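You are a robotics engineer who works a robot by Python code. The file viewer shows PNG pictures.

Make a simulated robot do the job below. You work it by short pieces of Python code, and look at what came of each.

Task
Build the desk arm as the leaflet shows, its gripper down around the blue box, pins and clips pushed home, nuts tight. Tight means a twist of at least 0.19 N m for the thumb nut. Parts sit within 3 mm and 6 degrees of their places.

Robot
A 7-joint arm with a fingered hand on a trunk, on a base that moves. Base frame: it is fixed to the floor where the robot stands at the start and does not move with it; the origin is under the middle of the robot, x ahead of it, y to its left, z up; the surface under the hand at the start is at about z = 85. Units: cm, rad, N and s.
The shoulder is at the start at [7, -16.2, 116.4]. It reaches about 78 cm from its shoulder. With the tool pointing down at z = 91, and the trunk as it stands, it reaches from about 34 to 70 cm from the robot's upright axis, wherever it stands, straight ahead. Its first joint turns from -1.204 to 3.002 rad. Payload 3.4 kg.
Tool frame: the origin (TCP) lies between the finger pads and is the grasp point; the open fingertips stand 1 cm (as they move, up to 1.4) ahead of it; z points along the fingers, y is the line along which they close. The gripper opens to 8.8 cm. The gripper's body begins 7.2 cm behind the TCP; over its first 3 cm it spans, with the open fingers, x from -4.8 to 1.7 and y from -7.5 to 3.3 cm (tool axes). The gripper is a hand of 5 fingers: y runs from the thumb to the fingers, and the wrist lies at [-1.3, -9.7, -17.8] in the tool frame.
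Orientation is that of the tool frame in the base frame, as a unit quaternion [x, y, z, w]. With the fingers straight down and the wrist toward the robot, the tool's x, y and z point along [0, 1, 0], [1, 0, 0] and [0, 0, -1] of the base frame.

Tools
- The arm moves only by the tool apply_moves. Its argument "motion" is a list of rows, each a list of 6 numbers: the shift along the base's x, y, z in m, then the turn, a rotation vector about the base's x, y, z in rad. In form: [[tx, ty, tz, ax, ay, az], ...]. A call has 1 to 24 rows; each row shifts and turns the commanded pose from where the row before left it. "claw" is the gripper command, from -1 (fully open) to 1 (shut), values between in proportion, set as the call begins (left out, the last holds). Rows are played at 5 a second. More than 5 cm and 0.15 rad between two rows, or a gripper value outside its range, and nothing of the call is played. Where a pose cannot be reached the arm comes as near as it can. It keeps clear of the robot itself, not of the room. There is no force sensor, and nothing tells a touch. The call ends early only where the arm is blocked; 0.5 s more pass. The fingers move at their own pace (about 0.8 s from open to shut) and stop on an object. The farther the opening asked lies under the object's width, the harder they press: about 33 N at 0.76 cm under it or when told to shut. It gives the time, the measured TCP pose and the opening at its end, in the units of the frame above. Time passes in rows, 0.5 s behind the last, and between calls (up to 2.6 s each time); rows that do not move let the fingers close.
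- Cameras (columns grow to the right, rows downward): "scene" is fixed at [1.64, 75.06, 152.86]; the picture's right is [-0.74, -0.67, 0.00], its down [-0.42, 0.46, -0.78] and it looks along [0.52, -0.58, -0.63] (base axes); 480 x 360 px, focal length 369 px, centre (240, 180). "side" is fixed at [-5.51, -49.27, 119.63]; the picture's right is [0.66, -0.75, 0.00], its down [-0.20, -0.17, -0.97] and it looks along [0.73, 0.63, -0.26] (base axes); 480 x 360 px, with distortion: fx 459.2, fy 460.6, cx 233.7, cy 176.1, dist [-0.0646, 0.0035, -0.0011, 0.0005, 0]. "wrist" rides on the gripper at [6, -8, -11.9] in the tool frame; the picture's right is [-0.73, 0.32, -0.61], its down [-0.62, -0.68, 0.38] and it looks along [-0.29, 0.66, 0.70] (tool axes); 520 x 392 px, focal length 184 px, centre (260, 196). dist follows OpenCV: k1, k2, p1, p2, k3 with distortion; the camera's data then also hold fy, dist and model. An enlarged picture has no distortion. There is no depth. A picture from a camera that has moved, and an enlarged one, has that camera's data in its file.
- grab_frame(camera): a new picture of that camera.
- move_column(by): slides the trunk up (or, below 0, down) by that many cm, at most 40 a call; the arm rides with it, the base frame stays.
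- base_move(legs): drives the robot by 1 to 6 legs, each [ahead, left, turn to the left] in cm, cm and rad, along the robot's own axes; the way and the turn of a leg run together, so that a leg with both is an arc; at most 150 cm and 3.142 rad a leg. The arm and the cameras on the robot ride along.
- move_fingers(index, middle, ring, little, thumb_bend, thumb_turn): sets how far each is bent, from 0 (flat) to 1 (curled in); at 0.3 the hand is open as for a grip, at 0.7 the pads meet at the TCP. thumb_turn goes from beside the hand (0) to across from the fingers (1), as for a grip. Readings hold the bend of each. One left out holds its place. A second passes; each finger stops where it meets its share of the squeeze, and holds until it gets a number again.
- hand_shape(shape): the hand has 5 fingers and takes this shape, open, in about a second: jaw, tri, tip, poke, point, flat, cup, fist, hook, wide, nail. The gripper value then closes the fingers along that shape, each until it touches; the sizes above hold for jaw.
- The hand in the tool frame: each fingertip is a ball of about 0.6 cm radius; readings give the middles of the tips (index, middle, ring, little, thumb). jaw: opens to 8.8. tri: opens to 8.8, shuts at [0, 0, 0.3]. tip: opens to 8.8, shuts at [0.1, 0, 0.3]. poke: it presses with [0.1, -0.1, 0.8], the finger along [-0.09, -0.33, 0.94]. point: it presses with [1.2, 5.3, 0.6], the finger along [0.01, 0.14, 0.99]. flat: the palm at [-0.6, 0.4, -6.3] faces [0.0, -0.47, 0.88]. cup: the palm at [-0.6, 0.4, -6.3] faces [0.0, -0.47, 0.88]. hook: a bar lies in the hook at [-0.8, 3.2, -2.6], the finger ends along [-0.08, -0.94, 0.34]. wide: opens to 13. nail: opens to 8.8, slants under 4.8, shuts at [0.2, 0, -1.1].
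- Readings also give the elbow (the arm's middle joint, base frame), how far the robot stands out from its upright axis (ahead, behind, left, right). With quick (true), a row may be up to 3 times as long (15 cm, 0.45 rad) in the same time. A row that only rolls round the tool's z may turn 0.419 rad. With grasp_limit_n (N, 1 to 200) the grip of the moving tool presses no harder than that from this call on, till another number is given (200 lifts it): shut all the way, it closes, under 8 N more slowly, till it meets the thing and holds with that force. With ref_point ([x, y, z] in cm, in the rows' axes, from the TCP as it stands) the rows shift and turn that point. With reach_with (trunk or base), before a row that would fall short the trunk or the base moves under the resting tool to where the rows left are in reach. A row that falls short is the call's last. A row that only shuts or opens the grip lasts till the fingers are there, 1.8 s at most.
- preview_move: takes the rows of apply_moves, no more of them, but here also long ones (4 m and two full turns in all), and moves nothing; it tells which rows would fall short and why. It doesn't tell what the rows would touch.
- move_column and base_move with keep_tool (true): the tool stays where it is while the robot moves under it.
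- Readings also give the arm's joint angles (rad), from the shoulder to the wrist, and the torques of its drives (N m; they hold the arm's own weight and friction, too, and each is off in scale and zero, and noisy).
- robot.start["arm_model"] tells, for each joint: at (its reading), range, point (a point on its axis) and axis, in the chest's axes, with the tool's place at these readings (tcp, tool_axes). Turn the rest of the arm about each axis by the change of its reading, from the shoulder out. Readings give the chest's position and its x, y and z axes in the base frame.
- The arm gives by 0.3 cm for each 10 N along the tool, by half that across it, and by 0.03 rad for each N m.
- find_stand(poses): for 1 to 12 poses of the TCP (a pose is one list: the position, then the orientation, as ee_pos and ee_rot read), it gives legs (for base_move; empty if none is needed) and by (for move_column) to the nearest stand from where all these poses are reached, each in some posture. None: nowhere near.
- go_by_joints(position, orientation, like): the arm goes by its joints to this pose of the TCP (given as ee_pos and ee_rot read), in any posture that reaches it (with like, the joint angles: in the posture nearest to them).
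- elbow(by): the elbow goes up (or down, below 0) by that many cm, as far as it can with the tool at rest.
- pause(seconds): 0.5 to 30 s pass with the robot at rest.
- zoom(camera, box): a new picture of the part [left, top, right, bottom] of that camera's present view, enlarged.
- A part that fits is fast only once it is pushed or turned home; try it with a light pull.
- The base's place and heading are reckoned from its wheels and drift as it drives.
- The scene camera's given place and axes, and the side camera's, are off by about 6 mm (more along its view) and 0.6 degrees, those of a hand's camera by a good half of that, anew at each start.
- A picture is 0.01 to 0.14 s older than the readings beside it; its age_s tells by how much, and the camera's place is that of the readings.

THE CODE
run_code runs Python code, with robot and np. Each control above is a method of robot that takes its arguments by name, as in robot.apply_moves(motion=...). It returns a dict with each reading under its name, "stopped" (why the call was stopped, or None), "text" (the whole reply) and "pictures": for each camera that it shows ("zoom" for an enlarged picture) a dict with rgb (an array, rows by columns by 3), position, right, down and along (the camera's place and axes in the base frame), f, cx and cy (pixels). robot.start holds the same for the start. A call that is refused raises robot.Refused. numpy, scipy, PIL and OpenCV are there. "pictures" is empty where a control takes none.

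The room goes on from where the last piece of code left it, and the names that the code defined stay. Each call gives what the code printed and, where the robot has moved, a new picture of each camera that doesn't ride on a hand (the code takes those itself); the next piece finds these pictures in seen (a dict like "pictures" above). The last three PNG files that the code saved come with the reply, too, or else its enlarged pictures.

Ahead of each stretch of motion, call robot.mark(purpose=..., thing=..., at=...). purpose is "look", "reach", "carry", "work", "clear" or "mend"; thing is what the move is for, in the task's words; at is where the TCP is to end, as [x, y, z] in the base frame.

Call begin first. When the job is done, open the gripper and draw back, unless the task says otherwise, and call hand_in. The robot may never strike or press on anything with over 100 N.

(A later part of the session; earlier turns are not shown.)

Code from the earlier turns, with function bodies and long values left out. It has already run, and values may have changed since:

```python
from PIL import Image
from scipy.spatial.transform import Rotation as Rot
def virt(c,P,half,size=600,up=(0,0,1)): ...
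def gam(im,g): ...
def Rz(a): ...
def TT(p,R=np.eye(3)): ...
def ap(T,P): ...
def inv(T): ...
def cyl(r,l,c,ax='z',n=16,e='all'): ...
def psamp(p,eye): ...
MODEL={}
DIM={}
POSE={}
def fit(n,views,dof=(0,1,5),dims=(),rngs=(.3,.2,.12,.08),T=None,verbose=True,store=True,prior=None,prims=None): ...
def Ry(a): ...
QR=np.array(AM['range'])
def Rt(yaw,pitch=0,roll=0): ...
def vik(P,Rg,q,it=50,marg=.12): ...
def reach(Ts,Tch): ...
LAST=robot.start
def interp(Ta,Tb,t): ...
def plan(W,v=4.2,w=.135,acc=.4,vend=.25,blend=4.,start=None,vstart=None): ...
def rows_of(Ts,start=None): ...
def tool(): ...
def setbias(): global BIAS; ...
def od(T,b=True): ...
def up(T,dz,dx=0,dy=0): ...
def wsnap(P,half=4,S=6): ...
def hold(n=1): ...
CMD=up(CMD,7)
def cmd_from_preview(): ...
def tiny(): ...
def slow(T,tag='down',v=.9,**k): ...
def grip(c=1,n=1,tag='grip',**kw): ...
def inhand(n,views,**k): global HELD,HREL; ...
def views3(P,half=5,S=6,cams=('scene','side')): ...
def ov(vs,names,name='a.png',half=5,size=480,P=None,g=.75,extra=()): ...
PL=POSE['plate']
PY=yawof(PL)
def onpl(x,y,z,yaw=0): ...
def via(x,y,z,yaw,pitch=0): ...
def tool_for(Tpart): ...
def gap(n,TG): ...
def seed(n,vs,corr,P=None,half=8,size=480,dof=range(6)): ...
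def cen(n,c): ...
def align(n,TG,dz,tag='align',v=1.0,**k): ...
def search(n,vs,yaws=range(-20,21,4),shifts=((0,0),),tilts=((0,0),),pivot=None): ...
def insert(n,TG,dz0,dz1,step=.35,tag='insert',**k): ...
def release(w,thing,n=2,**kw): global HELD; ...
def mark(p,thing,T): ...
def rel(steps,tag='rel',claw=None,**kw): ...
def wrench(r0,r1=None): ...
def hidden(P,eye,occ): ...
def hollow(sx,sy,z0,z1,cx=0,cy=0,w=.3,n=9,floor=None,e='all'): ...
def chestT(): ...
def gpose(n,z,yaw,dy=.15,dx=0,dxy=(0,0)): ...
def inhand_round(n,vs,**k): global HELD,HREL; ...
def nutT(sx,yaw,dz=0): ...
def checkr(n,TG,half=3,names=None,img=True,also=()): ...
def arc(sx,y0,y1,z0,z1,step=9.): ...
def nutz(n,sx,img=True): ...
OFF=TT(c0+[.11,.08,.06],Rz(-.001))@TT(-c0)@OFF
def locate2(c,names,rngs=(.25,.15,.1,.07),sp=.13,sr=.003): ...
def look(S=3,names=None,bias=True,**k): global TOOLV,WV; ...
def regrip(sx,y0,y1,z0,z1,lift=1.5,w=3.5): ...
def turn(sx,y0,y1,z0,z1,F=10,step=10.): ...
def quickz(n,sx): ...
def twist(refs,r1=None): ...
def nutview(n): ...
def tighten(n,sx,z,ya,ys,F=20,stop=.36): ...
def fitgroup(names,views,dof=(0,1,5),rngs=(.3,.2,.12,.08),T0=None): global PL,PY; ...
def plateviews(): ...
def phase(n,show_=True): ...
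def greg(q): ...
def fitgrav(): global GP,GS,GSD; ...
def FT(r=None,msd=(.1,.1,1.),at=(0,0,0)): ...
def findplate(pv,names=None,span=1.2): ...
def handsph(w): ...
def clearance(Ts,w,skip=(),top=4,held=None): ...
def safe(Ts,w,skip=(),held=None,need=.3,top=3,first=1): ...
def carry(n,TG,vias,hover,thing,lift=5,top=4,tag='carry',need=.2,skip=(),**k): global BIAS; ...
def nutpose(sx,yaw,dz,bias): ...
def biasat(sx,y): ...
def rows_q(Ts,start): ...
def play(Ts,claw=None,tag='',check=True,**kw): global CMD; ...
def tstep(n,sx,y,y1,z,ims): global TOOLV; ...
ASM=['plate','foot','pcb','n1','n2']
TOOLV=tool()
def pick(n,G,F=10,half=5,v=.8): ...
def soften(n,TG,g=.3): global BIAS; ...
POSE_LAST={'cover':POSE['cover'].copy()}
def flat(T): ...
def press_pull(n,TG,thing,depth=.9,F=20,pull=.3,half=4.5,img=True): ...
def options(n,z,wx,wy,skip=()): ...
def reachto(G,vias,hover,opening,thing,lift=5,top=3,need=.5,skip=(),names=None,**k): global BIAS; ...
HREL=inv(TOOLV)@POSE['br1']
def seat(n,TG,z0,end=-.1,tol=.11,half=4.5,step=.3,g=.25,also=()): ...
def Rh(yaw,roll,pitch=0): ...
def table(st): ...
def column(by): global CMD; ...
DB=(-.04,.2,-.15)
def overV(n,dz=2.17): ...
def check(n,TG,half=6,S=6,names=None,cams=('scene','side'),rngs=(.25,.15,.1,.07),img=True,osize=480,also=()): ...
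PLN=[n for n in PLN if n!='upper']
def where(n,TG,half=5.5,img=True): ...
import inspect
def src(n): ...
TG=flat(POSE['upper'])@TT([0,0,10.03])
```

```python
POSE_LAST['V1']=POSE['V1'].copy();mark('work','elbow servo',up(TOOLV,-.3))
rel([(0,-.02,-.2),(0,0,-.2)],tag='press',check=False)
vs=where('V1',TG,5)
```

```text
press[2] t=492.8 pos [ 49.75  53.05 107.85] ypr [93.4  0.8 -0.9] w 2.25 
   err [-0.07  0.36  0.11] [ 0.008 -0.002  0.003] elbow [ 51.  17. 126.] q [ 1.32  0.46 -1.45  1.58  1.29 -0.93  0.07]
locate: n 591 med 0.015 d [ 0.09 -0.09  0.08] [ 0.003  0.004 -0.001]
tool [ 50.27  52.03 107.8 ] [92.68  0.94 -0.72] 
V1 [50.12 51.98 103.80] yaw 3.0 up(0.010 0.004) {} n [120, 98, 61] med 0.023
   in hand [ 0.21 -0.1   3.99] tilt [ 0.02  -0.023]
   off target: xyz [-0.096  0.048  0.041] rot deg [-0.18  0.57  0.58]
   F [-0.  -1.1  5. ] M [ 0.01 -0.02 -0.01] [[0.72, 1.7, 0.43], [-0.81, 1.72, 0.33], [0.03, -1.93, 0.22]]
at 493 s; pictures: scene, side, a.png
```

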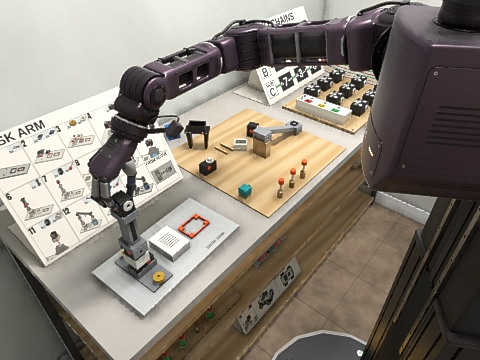

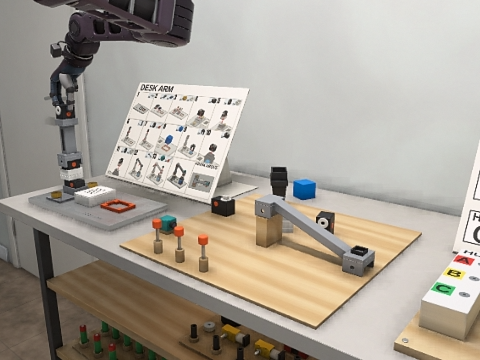

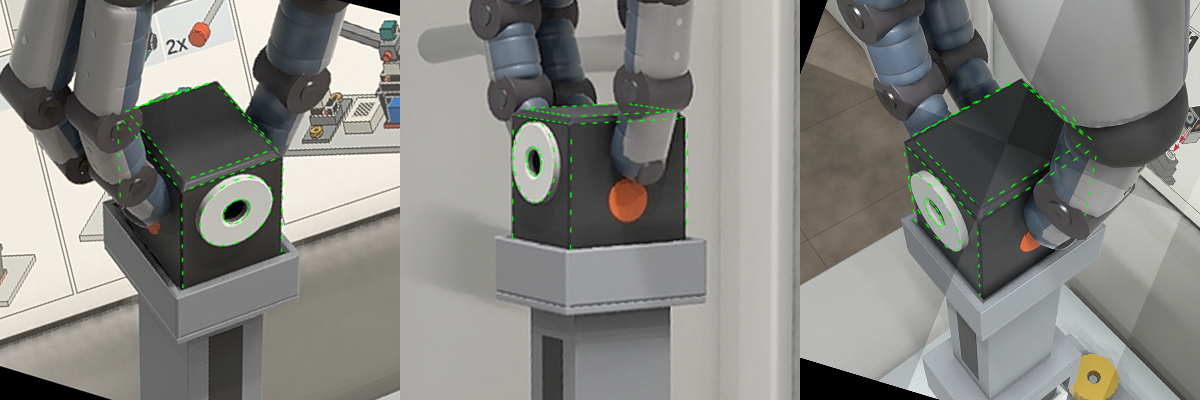

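```python
release(4.3,'elbow servo',n=1)
ASM.append('V1')
look(names=PLN)
vs=views3(cen('V1',WV),5);fit('V1',vs,dof=range(6));PLN.append('V1')
vs2=views3(cen('upper',WV),7.5);fit('upper',vs2,dof=range(6))
print(np.round(inv(PL)@POSE['V1'],3))
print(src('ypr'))
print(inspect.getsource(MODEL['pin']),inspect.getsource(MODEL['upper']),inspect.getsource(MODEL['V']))
for y in (74,94,114,134):
    G=TT(POSE['p1'][:3,3],Rt(y));print(y,reach([od(G,False)],chestT()),clearance(G,3.0,('p1','h1','board','table'),2))
HS=ap(POSE['upper'],[-DIM['upper']['bx']/2,0,DIM['upper']['hz']]);print(HS)
for r in (-70,-80,-90,-100,-110,-120,-130,-140):
    Ts=[TT(HS-PL[:3,0]*d,Rh(PY,r)) for d in (9,6,1.2)]
    print(r,reach([od(T,False) for T in Ts],chestT()),clearance(Ts,1.4,('upper',),3))
ov(vs,['V1','upper'],half=5,size=400)
```

```text
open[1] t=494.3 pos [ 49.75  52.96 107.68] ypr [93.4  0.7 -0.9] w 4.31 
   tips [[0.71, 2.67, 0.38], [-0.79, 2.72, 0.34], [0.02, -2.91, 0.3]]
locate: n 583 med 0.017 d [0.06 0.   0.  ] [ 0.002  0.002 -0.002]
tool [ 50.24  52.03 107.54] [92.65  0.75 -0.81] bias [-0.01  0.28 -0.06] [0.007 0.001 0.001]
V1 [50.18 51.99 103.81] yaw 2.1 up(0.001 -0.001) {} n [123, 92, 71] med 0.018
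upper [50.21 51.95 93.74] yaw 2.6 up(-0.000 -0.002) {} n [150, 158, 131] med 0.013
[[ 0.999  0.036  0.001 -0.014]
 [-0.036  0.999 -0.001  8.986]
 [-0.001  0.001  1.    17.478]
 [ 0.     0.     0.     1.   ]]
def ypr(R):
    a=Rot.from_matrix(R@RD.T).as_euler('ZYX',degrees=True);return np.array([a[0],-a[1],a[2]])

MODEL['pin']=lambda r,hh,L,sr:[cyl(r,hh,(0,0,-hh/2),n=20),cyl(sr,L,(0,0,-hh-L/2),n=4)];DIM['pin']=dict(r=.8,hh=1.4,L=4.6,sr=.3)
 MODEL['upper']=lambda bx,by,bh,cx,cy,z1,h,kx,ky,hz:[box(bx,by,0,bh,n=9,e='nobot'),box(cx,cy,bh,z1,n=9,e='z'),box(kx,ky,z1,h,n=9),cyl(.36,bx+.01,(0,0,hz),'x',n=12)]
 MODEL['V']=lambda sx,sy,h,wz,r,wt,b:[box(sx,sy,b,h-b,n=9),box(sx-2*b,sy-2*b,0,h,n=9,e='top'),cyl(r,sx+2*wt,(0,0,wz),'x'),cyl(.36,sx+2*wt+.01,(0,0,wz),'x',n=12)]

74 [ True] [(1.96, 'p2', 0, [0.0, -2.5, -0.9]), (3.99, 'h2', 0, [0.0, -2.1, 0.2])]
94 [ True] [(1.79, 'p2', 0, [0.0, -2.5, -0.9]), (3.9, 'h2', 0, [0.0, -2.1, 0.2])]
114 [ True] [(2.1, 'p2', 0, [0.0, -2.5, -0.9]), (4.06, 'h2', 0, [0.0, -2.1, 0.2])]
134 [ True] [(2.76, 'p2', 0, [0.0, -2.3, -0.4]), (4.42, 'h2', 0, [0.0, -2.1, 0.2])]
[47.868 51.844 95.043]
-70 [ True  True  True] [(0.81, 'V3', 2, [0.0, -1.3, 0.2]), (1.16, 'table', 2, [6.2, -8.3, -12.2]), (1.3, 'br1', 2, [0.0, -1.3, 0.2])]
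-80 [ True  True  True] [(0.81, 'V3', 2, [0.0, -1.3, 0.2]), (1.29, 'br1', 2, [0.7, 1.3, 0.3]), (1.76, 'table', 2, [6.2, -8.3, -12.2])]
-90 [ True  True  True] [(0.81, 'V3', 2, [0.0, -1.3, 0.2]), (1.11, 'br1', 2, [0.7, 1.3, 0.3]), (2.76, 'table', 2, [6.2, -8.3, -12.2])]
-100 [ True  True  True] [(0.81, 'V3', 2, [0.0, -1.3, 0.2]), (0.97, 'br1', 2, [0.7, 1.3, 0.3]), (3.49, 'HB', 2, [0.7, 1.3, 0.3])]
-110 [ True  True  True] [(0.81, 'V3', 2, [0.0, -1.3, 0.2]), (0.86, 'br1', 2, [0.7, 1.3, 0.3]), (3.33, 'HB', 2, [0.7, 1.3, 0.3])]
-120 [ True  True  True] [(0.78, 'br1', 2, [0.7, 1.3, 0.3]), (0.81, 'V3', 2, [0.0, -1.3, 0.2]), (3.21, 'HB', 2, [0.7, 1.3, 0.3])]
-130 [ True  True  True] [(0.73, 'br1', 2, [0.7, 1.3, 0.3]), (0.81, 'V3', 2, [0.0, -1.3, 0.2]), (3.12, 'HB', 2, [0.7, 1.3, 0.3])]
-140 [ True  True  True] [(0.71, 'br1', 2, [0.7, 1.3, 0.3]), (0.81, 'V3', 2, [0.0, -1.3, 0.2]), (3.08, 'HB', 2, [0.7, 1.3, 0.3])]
at 494 s; pictures: scene, side, a.png
```

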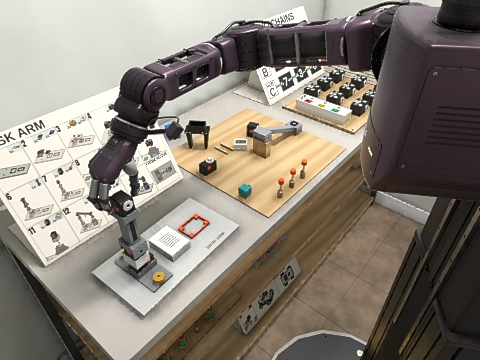

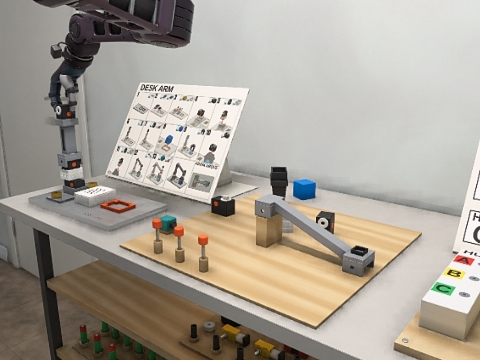

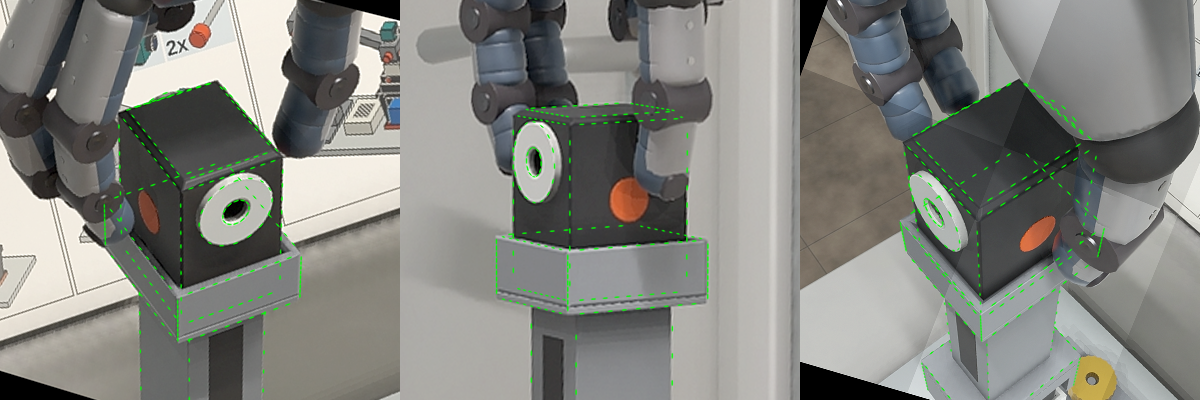

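```python
G=gpose('p1',-.08,104,.05)
reachto(G,[(47,36,112,98)],2.6,2.9,'shoulder pin',lift=5,top=4,skip=('V1','p1','upper'))
vs=views3(POSE['p1'][:3,3]-[0,0,1.5],3.2);fit('p1',vs,dof=(0,1,2));ov(vs,'p1',half=3,size=480,P=POSE['p1'][:3,3]-[0,0,1.5])
```

```text
clear [(2.98, 'p2', 12, [0.0, -2.0, 0.2]), (5.76, 'h1', 12, [-0.7, 2.0, 0.3]), (6.22, 'h2', 12, [0.0, -2.0, 0.2])]
reach[15] t=498.2 pos [43.04 11.55 94.32] ypr [104.6   0.1   0.1] w 2.95 
   err [ 0.01  0.01 -0.07] [ 0.001  0.002 -0.002] elbow [ 40. -14. 131.] q [ 0.83  1.6  -1.72  2.11  1.92 -0.38 -1.28]
locate: n 851 med 0.021 d [-0.01  0.03 -0.03] [ 0.002  0.002 -0.   ]
tool [42.96 10.73 94.16] [103.88   0.26   0.16] bias [-0.01  0.04 -0.1 ] [ 0.003  0.003 -0.002]
to go [-0.03  0.16 -2.65]
p1 [42.94 10.83 91.59] yaw -3.0 up(0.000 0.000) {} n [47, 47, 36] med 0.011
at 498 s; pictures: scene, side, a.png
```

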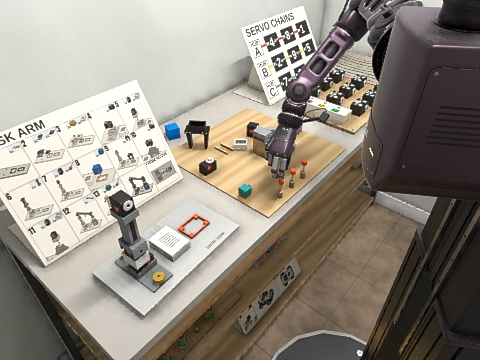

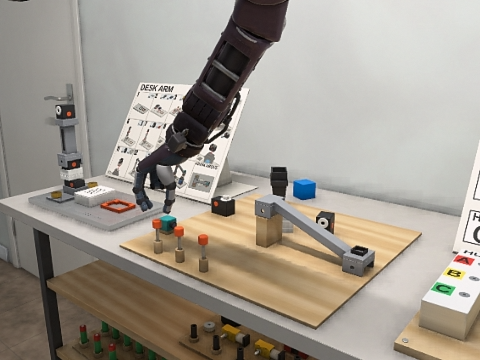

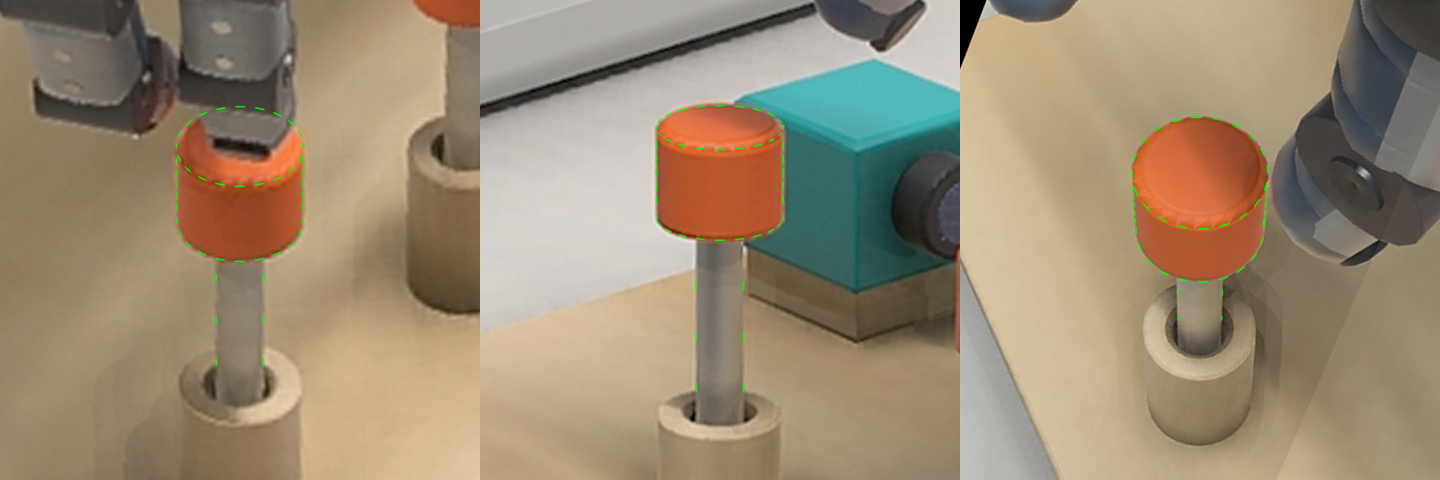

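```python
G=gpose('p1',-.12,104,.05)
PLN.remove('p1')
slow(G,v=.7);grip(1,grasp_limit_n=10);look()
vs=views3(POSE['p1'][:3,3]-[0,0,1.5],3.2);inhand_round('p1',vs);ov(vs,'p1',half=3,size=440,P=POSE['p1'][:3,3]-[0,0,1.5])
```

```text
down[5] t=499.5 pos [43.06 11.98 91.62] ypr [104.7  -0.   -0.3] w 2.95 
   err [ 0.07  0.29 -0.09] [ 0.004 -0.002 -0.002] elbow [ 41. -13. 129.] q [ 0.78  1.52 -1.74  2.05  1.92 -0.32 -1.31]
grip[1] t=500.8 pos [43.1  11.84 91.51] ypr [104.7  -0.   -0.3] w 0.96 
   tips [[0.69, 0.79, 0.34], [-0.76, 1.13, 0.24], [-0.08, -1.27, 0.12]]
locate: n 842 med 0.021 d [-0.16  0.02  0.12] [-0.001  0.003 -0.002]
tool [42.88 11.01 91.49] [103.9   -0.07  -0.14] bias [-0.05  0.17 -0.08] [ 0.003  0.001 -0.004]
p1 [43.04 10.89 91.65] yaw -3.0 up(0.032 0.004) {} n [42, 44, 13] med 0.021
   in hand [-0.13 -0.16 -0.16] tilt [-0.005 -0.035]
at 501 s; pictures: scene, side, a.png
```

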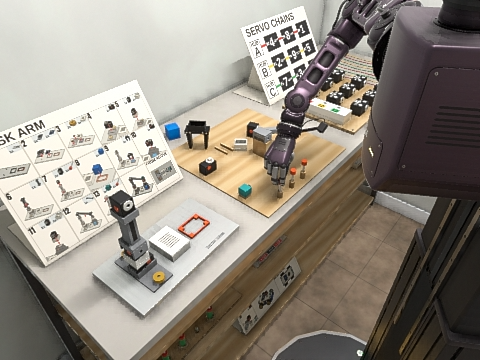

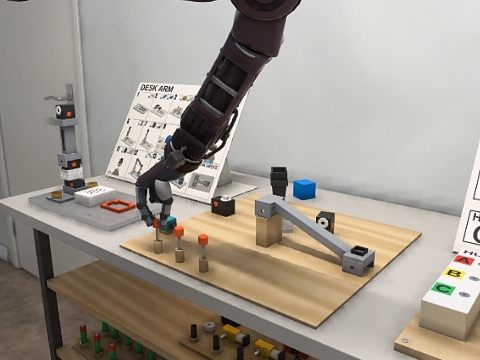

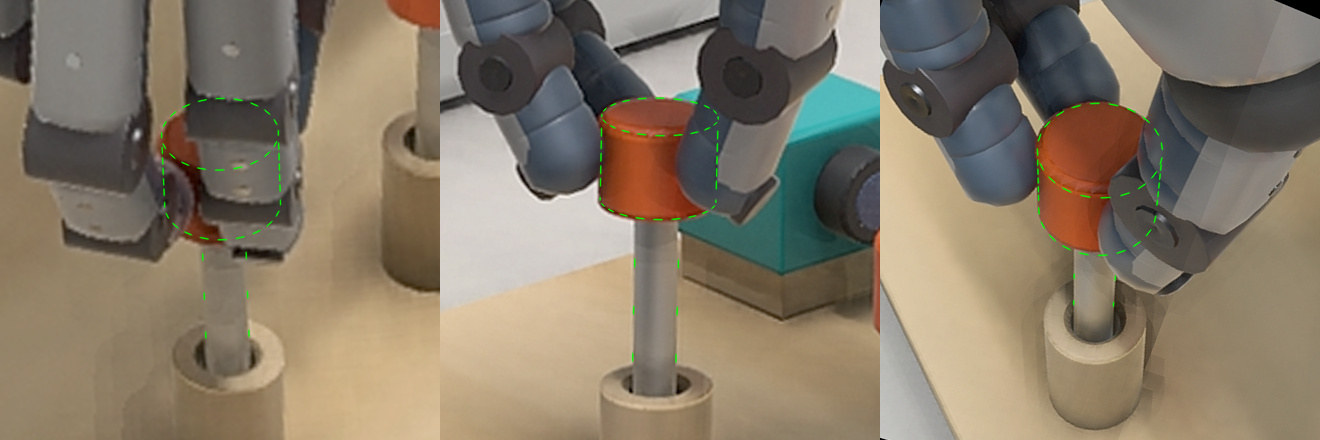

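```python
def pin_tool(H,yaw,dist,roll,pitch=0):
    "tool pose so that the held pin lies on the hole's axis, dist short of home"
    ax=Rz(np.radians(yaw))@Ry(np.radians(-pitch))@np.array([1.,0,0]);R0=Rh(yaw,roll);a=R0@HREL[:3,2];v=np.cross(a,-ax);s=np.linalg.norm(v)
    R=Rot.from_rotvec(v/s*np.arcsin(s)).as_matrix()@R0 if s>1e-9 else R0
    return TT(H-ax*(DIM['pin']['hh']+dist)-R@HREL[:3,3],R)
BIAS=(np.array(DB),np.eye(3))
Ht=pin_tool(HS,3.5,4.8+2.6,-100);print(np.round(Ht,2))
mid=interp(TOOLV,Ht,.55);mid[:3,3]=[39.5,33,100.5]
W=[up(CMD,6),od(mid),od(up(Ht,1.0,-.5,-5)),od(Ht)]
Ts=plan(W,blend=5,vend=.12,acc=.25);print(len(Ts));safe(Ts,1.4,('h1',),'p1',need=.5)
print(robot.preview_move(motion=rows_of(Ts))['text'])
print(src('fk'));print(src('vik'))
tiny()
```

```text
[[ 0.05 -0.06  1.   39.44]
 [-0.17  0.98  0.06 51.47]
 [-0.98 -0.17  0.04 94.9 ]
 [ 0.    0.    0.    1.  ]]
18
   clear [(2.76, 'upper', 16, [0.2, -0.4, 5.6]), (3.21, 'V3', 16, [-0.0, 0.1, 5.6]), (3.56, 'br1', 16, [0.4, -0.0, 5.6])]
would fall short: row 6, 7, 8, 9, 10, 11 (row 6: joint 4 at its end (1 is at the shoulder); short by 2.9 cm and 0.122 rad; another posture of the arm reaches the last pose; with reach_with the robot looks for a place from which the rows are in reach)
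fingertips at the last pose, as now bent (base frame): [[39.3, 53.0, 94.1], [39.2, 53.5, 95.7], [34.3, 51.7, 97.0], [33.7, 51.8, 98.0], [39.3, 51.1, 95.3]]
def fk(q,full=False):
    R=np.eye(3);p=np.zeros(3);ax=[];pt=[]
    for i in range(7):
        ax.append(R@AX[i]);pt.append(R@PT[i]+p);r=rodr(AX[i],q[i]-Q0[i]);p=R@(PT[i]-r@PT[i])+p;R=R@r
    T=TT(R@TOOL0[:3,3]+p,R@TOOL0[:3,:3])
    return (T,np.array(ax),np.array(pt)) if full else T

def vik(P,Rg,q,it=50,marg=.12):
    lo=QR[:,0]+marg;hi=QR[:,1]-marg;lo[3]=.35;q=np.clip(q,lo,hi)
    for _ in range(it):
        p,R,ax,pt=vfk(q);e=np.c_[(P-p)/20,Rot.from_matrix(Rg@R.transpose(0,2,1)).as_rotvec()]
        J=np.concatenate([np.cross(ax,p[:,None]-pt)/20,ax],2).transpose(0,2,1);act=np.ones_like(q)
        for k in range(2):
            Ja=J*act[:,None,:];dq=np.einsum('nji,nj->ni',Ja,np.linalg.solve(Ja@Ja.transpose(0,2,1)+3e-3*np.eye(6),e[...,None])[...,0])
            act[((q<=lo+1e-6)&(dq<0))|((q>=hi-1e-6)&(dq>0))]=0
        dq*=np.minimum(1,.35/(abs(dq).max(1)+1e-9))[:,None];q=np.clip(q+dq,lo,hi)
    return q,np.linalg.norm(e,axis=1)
at 501 s; pictures: scene, side, t.png
```

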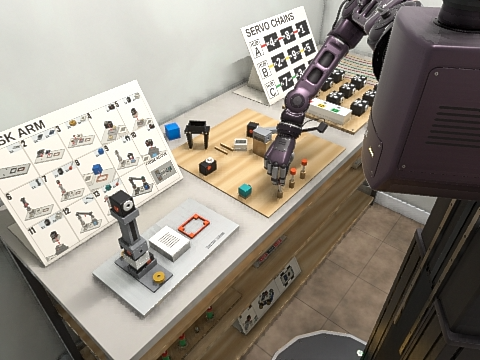

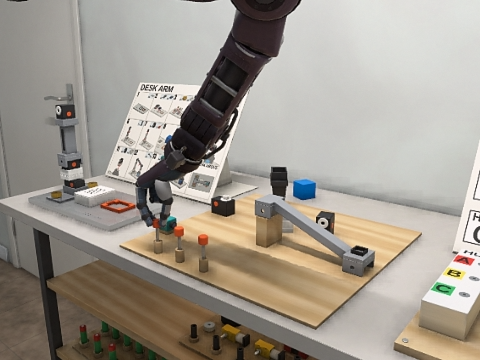

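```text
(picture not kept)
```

```python
print(np.round(QR,2).tolist())
def track(Ts,q=None):
    q=np.array(LAST['joint angles'] if q is None else q)[None];Tc=inv(chestT());out=[]
    for T in Ts:
        t=Tc@T;q,e=vik(t[None,:3,3],t[None,:3,:3],q,it=30,marg=.03);out.append(np.r_[q[0],e])
    return np.array(out)
for roll in (-90,-100,-110):
  Ht=pin_tool(HS,3.5,4.8+2.6,roll)
  for f,p in ((.25,[43,30,97.5]),(.4,[43,34,97.5]),(.5,[42,38,97])):
    mid=interp(TOOLV,Ht,f);mid[:3,3]=p
    W=[up(CMD,5.5),od(mid),od(Ht)]
    Ts=plan(W,blend=5,vend=.12,acc=.25);c=clearance([OFF@T for T in Ts[1:]],1.4,('h1',),2,'p1')
    t=robot.preview_move(motion=rows_of(Ts))['text'];k=track(Ts)
    print(roll,f,len(Ts),[(a[0],a[1]) for a in c],t[:110].replace('\n',' '),'| maxq4 %.2f'%k[:,3].max(),np.round(k[-1],2))
tiny()
```

```text
[[-1.15, 2.97], [-0.4, 2.57], [-2.57, 2.57], [0.03, 2.51], [-2.86, 2.86], [-1.41, 1.41], [-3.0, 3.0]]
-90 0.25 19 [(2.55, 'upper'), (3.14, 'V3')] every row is in reach fingertips at the last pose, as now bent (base frame): [[39.3, 53.1, 94.3], [39.2, 53.4, | maxq4 2.41 [ 0.47  0.06 -1.63  1.38 -1.17 -1.38  0.24  0.  ]
-90 0.4 18 [(2.47, 'upper'), (3.1, 'V3')] every row is in reach fingertips at the last pose, as now bent (base frame): [[39.3, 53.1, 94.3], [39.2, 53.4, | maxq4 2.44 [ 0.47  0.06 -1.63  1.38 -1.17 -1.38  0.24  0.  ]
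-90 0.5 18 [(2.51, 'upper'), (3.12, 'V3')] every row is in reach fingertips at the last pose, as now bent (base frame): [[39.3, 53.1, 94.3], [39.2, 53.4, | maxq4 2.45 [ 0.47  0.06 -1.63  1.38 -1.17 -1.38  0.24  0.  ]
-100 0.25 19 [(2.56, 'upper'), (3.14, 'V3')] every row is in reach fingertips at the last pose, as now bent (base frame): [[39.3, 53.0, 94.1], [39.2, 53.5, | maxq4 2.40 [ 0.48  0.07 -1.61  1.45 -1.05 -1.37  0.02  0.  ]
-100 0.4 18 [(2.48, 'upper'), (3.1, 'V3')] every row is in reach fingertips at the last pose, as now bent (base frame): [[39.3, 53.0, 94.1], [39.2, 53.6, | maxq4 2.44 [ 0.48  0.07 -1.61  1.45 -1.04 -1.38  0.02  0.  ]
-100 0.5 18 [(2.51, 'upper'), (3.12, 'V3')] every row is in reach fingertips at the last pose, as now bent (base frame): [[39.3, 53.0, 94.1], [39.2, 53.5, | maxq4 2.45 [ 0.47  0.07 -1.6   1.45 -1.05 -1.37  0.02  0.  ]
-110 0.25 19 [(2.57, 'upper'), (3.13, 'V3')] every row is in reach fingertips at the last pose, as now bent (base frame): [[39.3, 52.8, 94.0], [39.2, 53.6, | maxq4 2.40 [ 0.41  0.07 -1.48  1.5  -0.99 -1.31 -0.25  0.  ]
-110 0.4 18 [(2.49, 'upper'), (3.09, 'V3')] every row is in reach fingertips at the last pose, as now bent (base frame): [[39.3, 52.8, 94.0], [39.2, 53.6, | maxq4 2.44 [ 0.41  0.07 -1.48  1.5  -1.   -1.31 -0.25  0.  ]
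-110 0.5 18 [(2.52, 'upper'), (3.11, 'V3')] every row is in reach fingertips at the last pose, as now bent (base frame): [[39.3, 52.8, 94.0], [39.2, 53.6, | maxq4 2.45 [ 0.4   0.07 -1.47  1.5  -1.   -1.3  -0.26  0.  ]
at 501 s; pictures: scene, side, t.png
```

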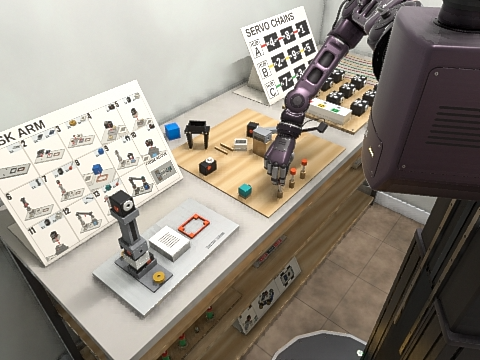

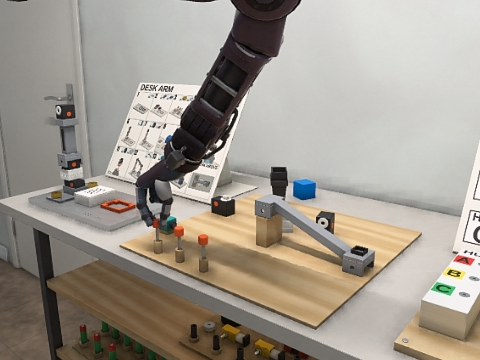

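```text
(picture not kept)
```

```python
np.set_printoptions(linewidth=200)
for roll in (-100,-115,-130):
    Ht=pin_tool(HS,3.5,4.8+2.6,roll);mid=interp(TOOLV,Ht,.25);mid[:3,3]=[43,30,97.5]
    Ts=plan([up(CMD,5.5),od(mid),od(Ht)],blend=5,vend=.12,acc=.25)
    Ti=[od(pin_tool(HS,3.5,d,roll)) for d in (6,4,2,0)]
    k=track(Ts+Ti);print(roll);print(np.round(k[list(range(1,len(Ts),2))+[-5,-4,-3,-2,-1]],2))
    print(robot.preview_move(motion=rows_of(Ts+Ti))['text'][:150])
tiny()
```

```text
-100
[[ 0.83  1.6  -1.71  2.13  1.88 -0.39 -1.25  0.  ]
 [ 0.86  1.54 -1.64  2.31  1.2  -0.42 -0.53  0.  ]
 [ 0.85  1.28 -1.57  2.4   0.56 -0.68  0.08  0.  ]
 [ 0.79  0.97 -1.54  2.4   0.2  -1.06  0.24  0.  ]
 [ 0.72  0.71 -1.59  2.32 -0.13 -1.32  0.21  0.  ]
 [ 0.46  0.49 -1.42  2.14 -0.47 -1.36 -0.06  0.  ]
 [ 0.46  0.3  -1.51  1.88 -0.75 -1.37 -0.07  0.  ]
 [ 0.47  0.16 -1.57  1.63 -0.94 -1.37 -0.03  0.  ]
 [ 0.48  0.08 -1.6   1.47 -1.03 -1.37  0.01  0.  ]
 [ 0.48  0.07 -1.61  1.45 -1.05 -1.37  0.02  0.  ]
 [ 0.5   0.09 -1.59  1.44 -1.03 -1.35  0.03  0.  ]
 [ 0.52  0.11 -1.58  1.43 -1.01 -1.31  0.05  0.  ]
 [ 0.55  0.13 -1.56  1.41 -0.99 -1.27  0.07  0.  ]
 [ 0.58  0.15 -1.55  1.39 -0.98 -1.23  0.09  0.  ]]
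every row is in reach
fingertips at the last pose, as now bent (base frame): [[46.7, 53.5, 94.1], [46.6, 54.1, 95.6], [41.6, 52.3, 97.0], [41.1, 52.3,
-115
[[ 0.83  1.6  -1.71  2.13  1.88 -0.39 -1.24  0.  ]
 [ 0.87  1.53 -1.63  2.31  1.2  -0.45 -0.53  0.  ]
 [ 0.87  1.26 -1.57  2.39  0.63 -0.74  0.02  0.  ]
 [ 0.84  0.93 -1.56  2.39  0.31 -1.11  0.15  0.  ]
 [ 0.81  0.67 -1.62  2.31  0.03 -1.38  0.12  0.  ]
 [ 0.26  0.38 -1.13  2.14 -0.37 -1.37 -0.5   0.  ]
 [ 0.29  0.23 -1.26  1.9  -0.67 -1.32 -0.5   0.  ]
 [ 0.32  0.12 -1.34  1.67 -0.88 -1.28 -0.45  0.  ]
 [ 0.34  0.06 -1.38  1.54 -0.98 -1.26 -0.41  0.  ]
 [ 0.35  0.05 -1.38  1.51 -0.99 -1.26 -0.41  0.  ]
 [ 0.36  0.07 -1.37  1.51 -0.97 -1.24 -0.4   0.  ]
 [ 0.39  0.09 -1.35  1.5  -0.95 -1.2  -0.4   0.  ]
 [ 0.42  0.11 -1.33  1.48 -0.92 -1.16 -0.39  0.  ]
 [ 0.45  0.12 -1.31  1.46 -0.89 -1.13 -0.37  0.  ]]
every row is in reach
fingertips at the last pose, as now bent (base frame): [[46.7, 53.2, 94.0], [46.6, 54.2, 95.3], [41.6, 52.7, 97.0], [41.0, 53.0,
-130
[[ 0.83  1.61 -1.71  2.13  1.88 -0.39 -1.24  0.  ]
 [ 0.87  1.52 -1.62  2.31  1.19 -0.49 -0.52  0.  ]
 [ 0.9   1.22 -1.57  2.39  0.69 -0.8  -0.04  0.  ]
 [ 0.9   0.89 -1.57  2.36  0.41 -1.17  0.07  0.  ]
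 [ 1.18  0.57 -1.98  2.28  0.21 -1.38  0.32  0.  ]
 [ 1.6  -0.07 -2.54  2.12  0.37 -1.38  0.91  0.02]
 [ 1.57 -0.26 -2.54  1.89  0.51 -1.38  0.73  0.12]
 [ 1.5  -0.35 -2.54  1.7   0.54 -1.38  0.54  0.19]
 [ 1.44 -0.37 -2.54  1.59  0.49 -1.38  0.42  0.22]
 [ 1.43 -0.37 -2.54  1.58  0.48 -1.38  0.4   0.23]
 [ 1.43 -0.37 -2.54  1.54  0.5  -1.38  0.38  0.21]
 [ 1.41 -0.37 -2.54  1.48  0.51 -1.38  0.36  0.19]
 [ 1.38 -0.26 -2.54  1.5   0.33 -1.38  0.35  0.14]
 [ 1.36 -0.22 -2.54  1.48  0.28 -1.38  0.34  0.09]]
would fall short: row 13, 14, 15, 16, 17 (row 13: joint 3, 6 at its end (1 is at the shoulder); short by 1.7 cm and 0.105 rad; another posture of the
at 501 s; pictures: scene, side, t.png
```

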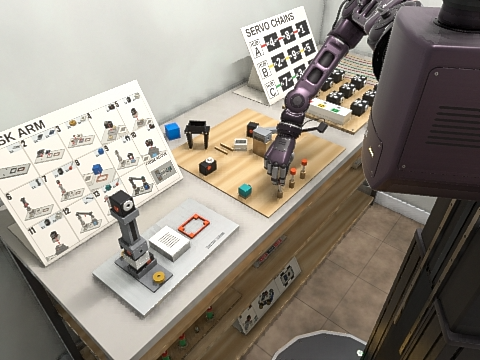

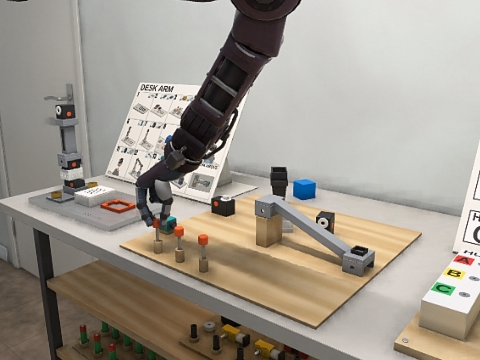

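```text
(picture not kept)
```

```python
ROLL=-100
Ht=pin_tool(HS,3.5,4.8+3.0,ROLL);mid=interp(TOOLV,Ht,.28);mid[:3,3]=[42.5,34,97.8]
mark('carry','shoulder pin',pin_tool(HS,3.5,0,ROLL))
Ts=plan([up(CMD,6.6),od(mid),od(Ht)],blend=6,vend=.12,acc=.2,v=3.8,w=.12);print(len(Ts));safe(Ts,1.4,('h1',),'p1',need=1.5,first=3)
print(np.round([T[:3,3]-CMD[:3,3] for T in Ts[:4]],2))
play(Ts,tag='carry')
look(names=PLN)
Pm=ap(POSE['p1'],[0,0,-4]);vs=views3(Pm,5.5);inhand_round('p1',vs,rngs=(.4,.25,.15,.1));ov(vs,['p1','upper'],half=5.5,size=520,P=Pm);print(FT())
```

```text
22
   clear [(2.93, 'upper', 14, [-0.0, 0.1, 5.6]), (3.47, 'V3', 15, [-0.0, 0.1, 5.6]), (3.61, 'br1', 14, [0.4, -0.0, 5.6])]
[[ 0.    0.    0.74]
 [ 0.    0.    2.23]
 [-0.    0.13  4.46]
 [-0.06  2.11  6.45]]
carry[22] t=506.5 pos [38.53 52.33 95.13] ypr [ 93.8  -9.9 -91.8] w 0.78 
   err [-0.13  0.29 -0.05] [ 0.002  0.004 -0.002] elbow [ 30.  17. 103.] q [ 0.3   0.05 -1.38  1.45 -1.22 -1.2  -0.08]
locate: n 638 med 0.022 d [ 0.06 -0.    0.11] [ 0.001 -0.     0.002]
tool [39.02 51.53 95.11] [ 93.27  -9.82 -91.81] bias [-0.07  0.29  0.07] [0.003 0.004 0.001]
p1 [38.93 51.61 95.22] yaw -101.6 up(-0.998 -0.051) {} n [50, 29, 12] med 0.021
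   in hand [-0.12  0.06 -0.07] tilt [0.012 0.002]
F [-0.9  5.3 -3.6] M [ 0.23  0.22 -1.13]
at 506 s; pictures: scene, side, a.png
```

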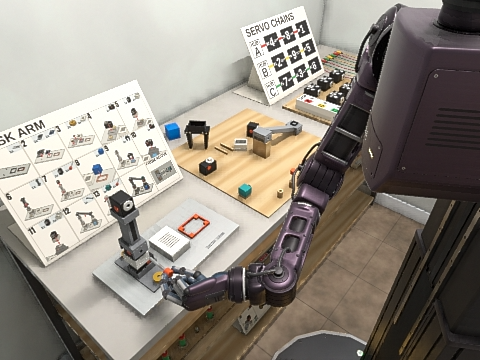

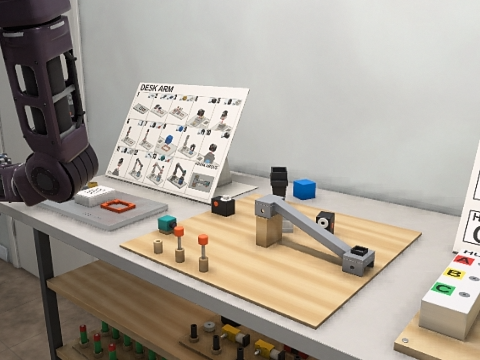

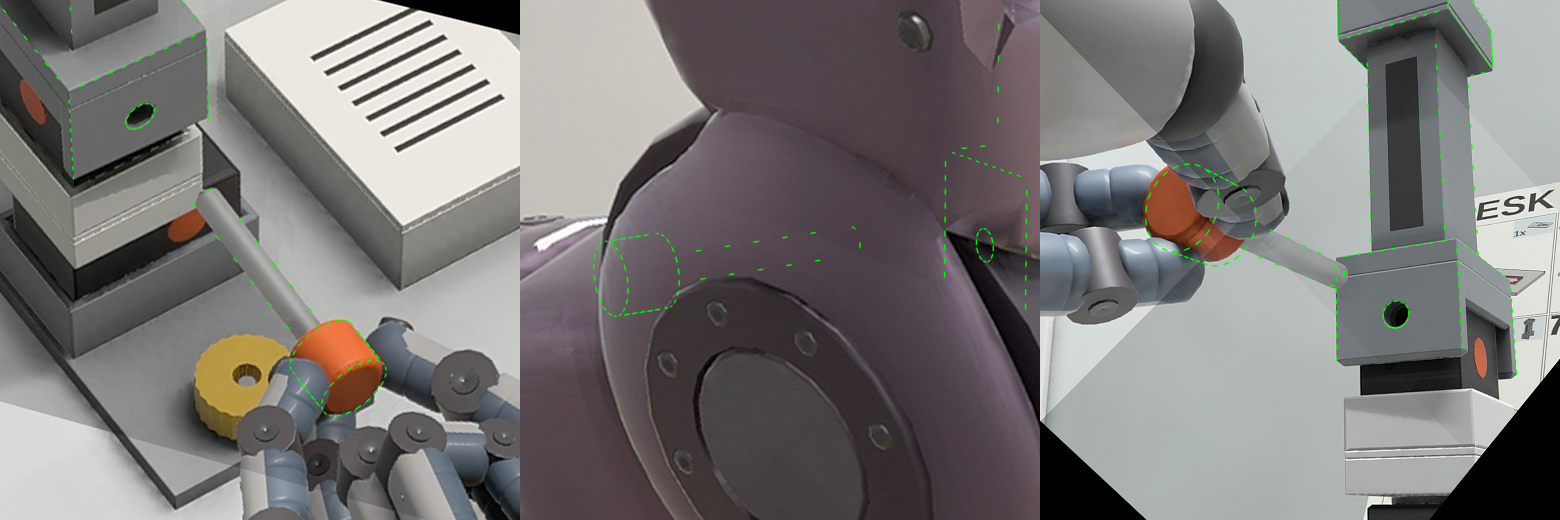

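```python
print(LAST['fingertips'])
Pm=ap(POSE['p1'],[0,0,-3]);vs=views3(Pm,4.2,cams=('scene',))
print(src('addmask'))
Pt=ap(POSE['p1'],[0,0,-5.8])
a=np.hstack([virt(c,Pm,3.8,700)['rgb'] for c in vs]);Image.fromarray(gam(a,.8)).save('a.png')
a=np.hstack([virt(c,Pt,1.0,500)['rgb'] for c in vs]+[virt(wsnap(HS,2),HS,1.0,500)['rgb']]);Image.fromarray(gam(a,.6)).save('b.png')
```

```text
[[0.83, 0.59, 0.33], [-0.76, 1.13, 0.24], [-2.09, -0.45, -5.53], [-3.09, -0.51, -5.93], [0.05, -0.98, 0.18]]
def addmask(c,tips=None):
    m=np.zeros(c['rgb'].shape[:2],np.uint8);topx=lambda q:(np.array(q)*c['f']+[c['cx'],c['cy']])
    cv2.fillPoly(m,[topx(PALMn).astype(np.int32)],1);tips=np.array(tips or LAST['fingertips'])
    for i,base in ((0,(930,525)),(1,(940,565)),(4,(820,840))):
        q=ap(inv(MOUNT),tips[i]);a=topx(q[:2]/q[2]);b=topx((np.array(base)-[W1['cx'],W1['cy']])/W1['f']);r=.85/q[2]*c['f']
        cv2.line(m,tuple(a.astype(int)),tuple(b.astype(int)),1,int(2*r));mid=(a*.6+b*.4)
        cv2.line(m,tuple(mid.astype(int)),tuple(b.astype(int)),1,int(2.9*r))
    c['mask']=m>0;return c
at 506 s; pictures: a.png, b.png
```

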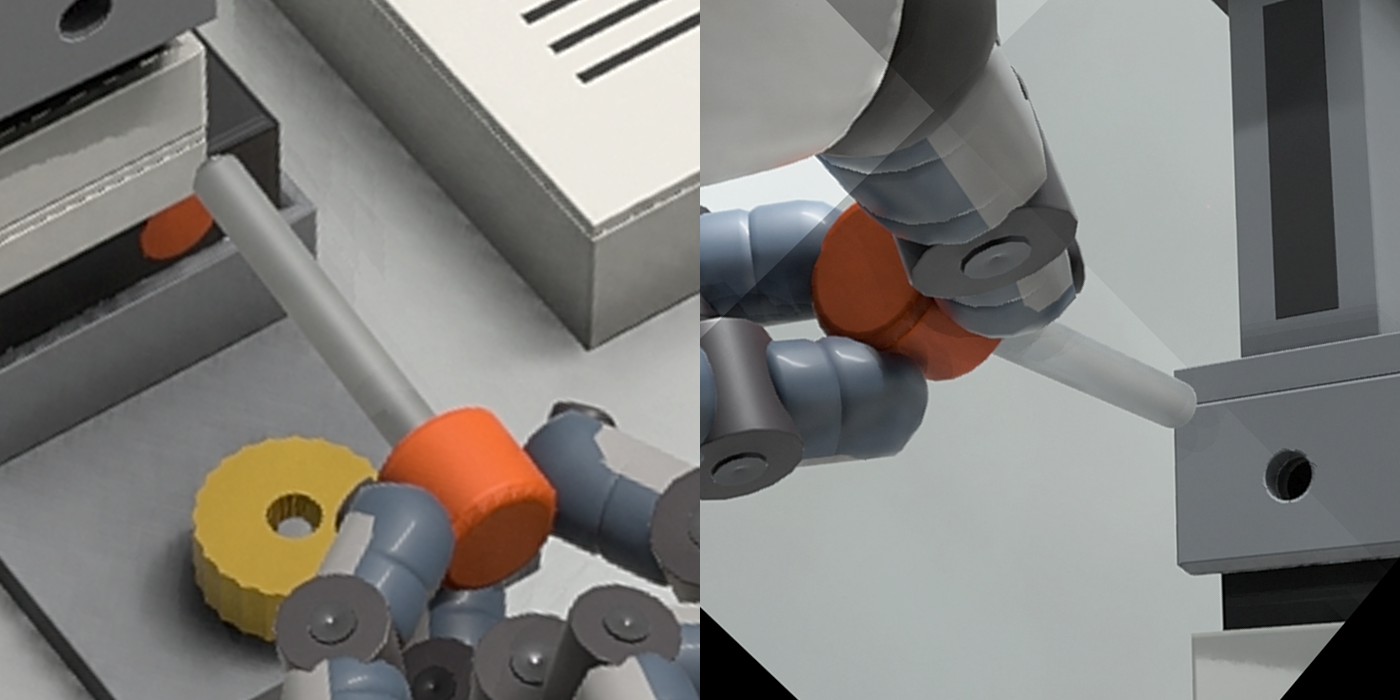

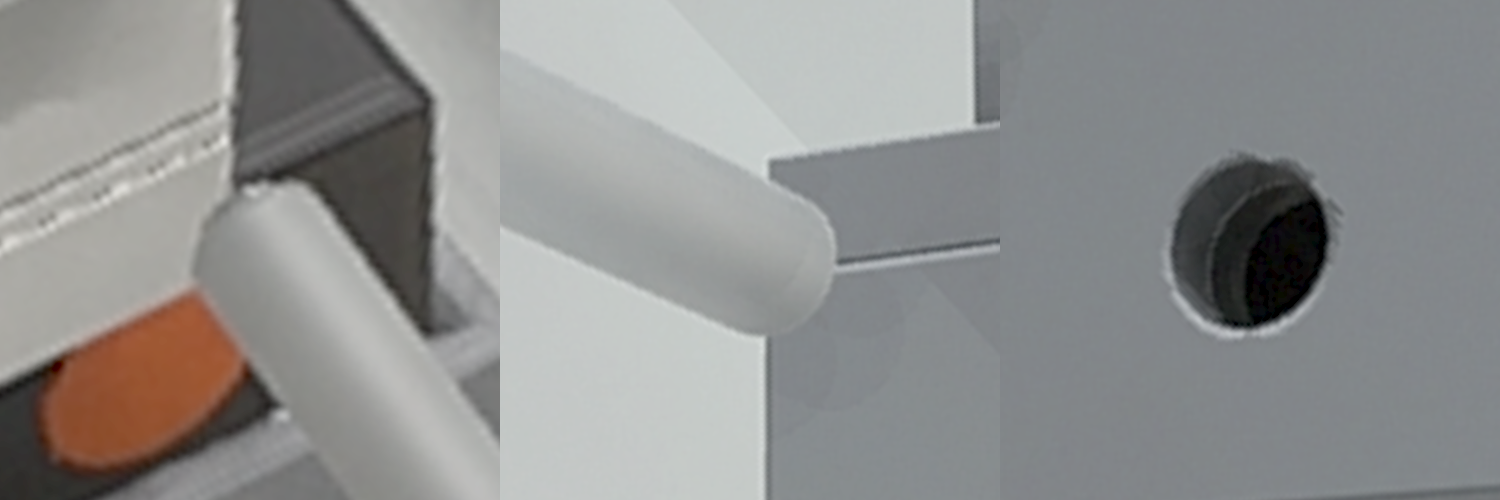

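```python
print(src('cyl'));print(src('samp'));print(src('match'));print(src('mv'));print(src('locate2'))
tiny()
```

```text
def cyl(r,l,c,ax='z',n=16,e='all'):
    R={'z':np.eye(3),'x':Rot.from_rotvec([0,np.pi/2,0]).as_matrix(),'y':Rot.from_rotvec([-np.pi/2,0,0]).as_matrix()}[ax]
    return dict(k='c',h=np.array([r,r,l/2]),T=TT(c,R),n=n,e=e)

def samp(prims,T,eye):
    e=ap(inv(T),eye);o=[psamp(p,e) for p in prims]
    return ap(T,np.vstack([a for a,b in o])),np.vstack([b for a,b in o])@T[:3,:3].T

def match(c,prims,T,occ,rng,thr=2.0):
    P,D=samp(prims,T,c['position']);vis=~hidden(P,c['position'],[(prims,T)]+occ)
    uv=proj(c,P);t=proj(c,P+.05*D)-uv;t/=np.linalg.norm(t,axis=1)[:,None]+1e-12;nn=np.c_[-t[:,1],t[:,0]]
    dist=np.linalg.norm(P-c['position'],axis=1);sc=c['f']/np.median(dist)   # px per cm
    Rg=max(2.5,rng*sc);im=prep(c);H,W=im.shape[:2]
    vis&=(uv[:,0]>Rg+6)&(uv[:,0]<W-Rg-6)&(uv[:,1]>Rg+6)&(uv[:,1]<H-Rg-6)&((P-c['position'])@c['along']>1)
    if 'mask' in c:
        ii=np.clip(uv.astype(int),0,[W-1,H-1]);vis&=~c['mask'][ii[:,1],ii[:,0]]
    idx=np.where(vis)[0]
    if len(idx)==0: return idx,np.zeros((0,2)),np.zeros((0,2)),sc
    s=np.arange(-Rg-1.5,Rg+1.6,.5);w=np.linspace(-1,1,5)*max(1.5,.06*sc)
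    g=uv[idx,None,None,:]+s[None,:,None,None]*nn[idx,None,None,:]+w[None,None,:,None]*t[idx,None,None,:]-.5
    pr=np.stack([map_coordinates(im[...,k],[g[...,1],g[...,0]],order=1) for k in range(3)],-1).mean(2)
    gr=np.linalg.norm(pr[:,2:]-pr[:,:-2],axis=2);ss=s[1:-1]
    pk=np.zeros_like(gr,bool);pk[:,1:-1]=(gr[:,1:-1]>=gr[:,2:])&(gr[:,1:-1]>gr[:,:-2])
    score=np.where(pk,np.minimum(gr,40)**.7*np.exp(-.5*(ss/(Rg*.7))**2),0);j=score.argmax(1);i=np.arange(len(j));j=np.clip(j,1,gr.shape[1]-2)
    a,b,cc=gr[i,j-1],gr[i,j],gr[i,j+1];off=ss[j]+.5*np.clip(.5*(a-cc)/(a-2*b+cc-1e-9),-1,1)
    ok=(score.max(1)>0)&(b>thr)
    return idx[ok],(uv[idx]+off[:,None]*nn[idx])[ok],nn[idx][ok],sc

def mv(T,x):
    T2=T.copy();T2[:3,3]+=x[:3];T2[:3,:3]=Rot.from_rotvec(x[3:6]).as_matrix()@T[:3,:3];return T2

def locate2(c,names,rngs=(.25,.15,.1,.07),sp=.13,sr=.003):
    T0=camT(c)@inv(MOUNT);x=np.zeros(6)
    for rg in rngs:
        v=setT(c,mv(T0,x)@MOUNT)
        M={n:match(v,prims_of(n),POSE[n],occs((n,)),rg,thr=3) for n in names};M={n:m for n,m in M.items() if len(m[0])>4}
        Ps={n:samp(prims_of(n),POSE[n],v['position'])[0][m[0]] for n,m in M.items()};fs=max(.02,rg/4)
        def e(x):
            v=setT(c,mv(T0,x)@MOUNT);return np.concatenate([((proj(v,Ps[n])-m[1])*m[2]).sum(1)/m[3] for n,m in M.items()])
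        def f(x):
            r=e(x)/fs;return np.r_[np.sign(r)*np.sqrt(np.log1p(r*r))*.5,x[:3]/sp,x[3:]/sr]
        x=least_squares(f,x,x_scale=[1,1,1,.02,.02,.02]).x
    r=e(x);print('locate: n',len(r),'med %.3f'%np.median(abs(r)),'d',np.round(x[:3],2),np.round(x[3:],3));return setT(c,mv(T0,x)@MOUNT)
at 506 s; pictures: t.png
```

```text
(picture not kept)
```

```python
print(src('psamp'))
def _pin(r,hh,L,sr):
    o=[cyl(r,hh-.1,(0,0,-hh/2-.05),n=20),cyl(r-.12,.1,(0,0,-.05),n=20,e='top')]
    k=6;Ls=L-.09
    o+=[cyl(sr,Ls/k,(0,0,-hh-Ls/k*(i+.5)),n=16,e='side') for i in range(k)]
    o+=[cyl(sr-.08,.09,(0,0,-hh-L+.045),n=16)]
    return o
tiny()
```

```text
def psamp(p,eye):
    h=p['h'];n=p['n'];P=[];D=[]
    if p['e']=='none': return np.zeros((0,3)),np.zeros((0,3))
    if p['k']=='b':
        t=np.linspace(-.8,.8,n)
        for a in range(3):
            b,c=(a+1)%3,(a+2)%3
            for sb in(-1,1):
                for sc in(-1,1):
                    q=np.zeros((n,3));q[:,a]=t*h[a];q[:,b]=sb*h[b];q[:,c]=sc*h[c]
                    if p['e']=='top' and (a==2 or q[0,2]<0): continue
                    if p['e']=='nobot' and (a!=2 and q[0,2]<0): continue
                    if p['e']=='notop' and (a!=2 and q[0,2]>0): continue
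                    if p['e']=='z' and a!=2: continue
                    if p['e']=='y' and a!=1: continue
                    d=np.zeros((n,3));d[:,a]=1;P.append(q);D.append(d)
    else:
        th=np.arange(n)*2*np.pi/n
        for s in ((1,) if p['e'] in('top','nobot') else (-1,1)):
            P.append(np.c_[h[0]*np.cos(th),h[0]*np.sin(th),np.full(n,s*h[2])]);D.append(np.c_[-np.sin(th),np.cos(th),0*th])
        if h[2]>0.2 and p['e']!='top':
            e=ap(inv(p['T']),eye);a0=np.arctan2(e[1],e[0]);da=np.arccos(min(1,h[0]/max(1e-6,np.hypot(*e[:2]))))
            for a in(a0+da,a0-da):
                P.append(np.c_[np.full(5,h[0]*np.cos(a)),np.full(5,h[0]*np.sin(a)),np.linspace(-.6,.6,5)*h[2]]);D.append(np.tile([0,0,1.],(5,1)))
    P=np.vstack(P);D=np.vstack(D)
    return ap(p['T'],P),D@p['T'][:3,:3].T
at 506 s; pictures: t.png
```

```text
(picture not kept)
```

```python
_ps0=psamp
def psamp(p,eye):
    if p['k']=='c' and p['e'] in('side','bot'):
        h=p['h'];n=p['n'];P=[];D=[]
        if p['e']=='bot':
            th=np.arange(n)*2*np.pi/n;P.append(np.c_[h[0]*np.cos(th),h[0]*np.sin(th),np.full(n,-h[2])]);D.append(np.c_[-np.sin(th),np.cos(th),0*th])
        else:
            e=ap(inv(p['T']),eye);a0=np.arctan2(e[1],e[0]);da=np.arccos(min(1,h[0]/max(1e-6,np.hypot(*e[:2]))))
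            for a in(a0+da,a0-da):
                P.append(np.c_[np.full(n,h[0]*np.cos(a)),np.full(n,h[0]*np.sin(a)),np.linspace(-.93,.93,n)*h[2]]);D.append(np.tile([0,0,1.],(n,1)))
        return ap(p['T'],np.vstack(P)),np.vstack(D)@p['T'][:3,:3].T
    return _ps0(p,eye)
MODEL['pin']=lambda r,hh,L,sr:[cyl(r,hh-.06,(0,0,-hh/2-.03),n=20),cyl(sr,L-.08,(0,0,-hh-(L-.08)/2),n=20,e='side'),cyl(sr-.06,.08,(0,0,-hh-L+.04),n=20,e='bot')]
vs=views3(Pm,4.2,cams=('scene',))
fit('p1',vs,dof=range(5),dims=('L',),rngs=(.25,.15,.1,.07))
inhand_round('p1',vs,rngs=(.1,.07))
def pinrep(n,H,yaw):
    Rl=Rz(np.radians(yaw));tip=ap(POSE[n],[0,0,-DIM['pin']['hh']-DIM['pin']['L']]);a=Rl.T@-POSE[n][:3,2];t=Rl.T@(tip-H);hd=Rl.T@(ap(POSE[n],[0,0,-DIM['pin']['hh']])-H)
    print('   tip-hole',np.round(t,3),'head underside',np.round(hd,3),'axis yaw,pitch deg',np.round(np.degrees([a[1],a[2]]),2));return t,a
pinrep('p1',HS,3.5)
ov(vs,['p1','upper'],half=3.8,size=700,P=Pm)
vv=views3(HS+[1.5,0,-1],5,cams=('scene',));fit('upper',vv+views3(cen('upper',WV),7,cams=('scene',)),dof=range(6),store=False);fit('V3',vv,dof=range(6),store=False);fit('br1',vv,dof=range(6),store=False)
```

```text
p1 [38.92 51.66 95.31] yaw -88.6 up(-0.999 -0.031) {'L': 4.76} n [82, 31] med 0.006
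p1 [38.91 51.67 95.31] yaw -88.6 up(-1.000 -0.030) {} n [84, 34] med 0.007
   in hand [-0.23  0.11 -0.09] tilt [ 0.028 -0.027]
   tip-hole [-2.998  0.187  0.327] head underside [-7.756  0.335  0.28 ] axis yaw,pitch deg [-1.78  0.56]
upper [50.20 51.95 93.75] yaw 2.7 up(0.003 -0.001) {} n [97, 143, 156, 143] med 0.010
V3 [50.17 51.91 91.60] yaw 4.2 up(-0.010 0.005) {} n [0, 3] med 0.000
br1 [50.27 52.00 90.54] yaw 5.1 up(-0.012 -0.013) {} n [63, 75] med 0.008
at 506 s; pictures: a.png
```

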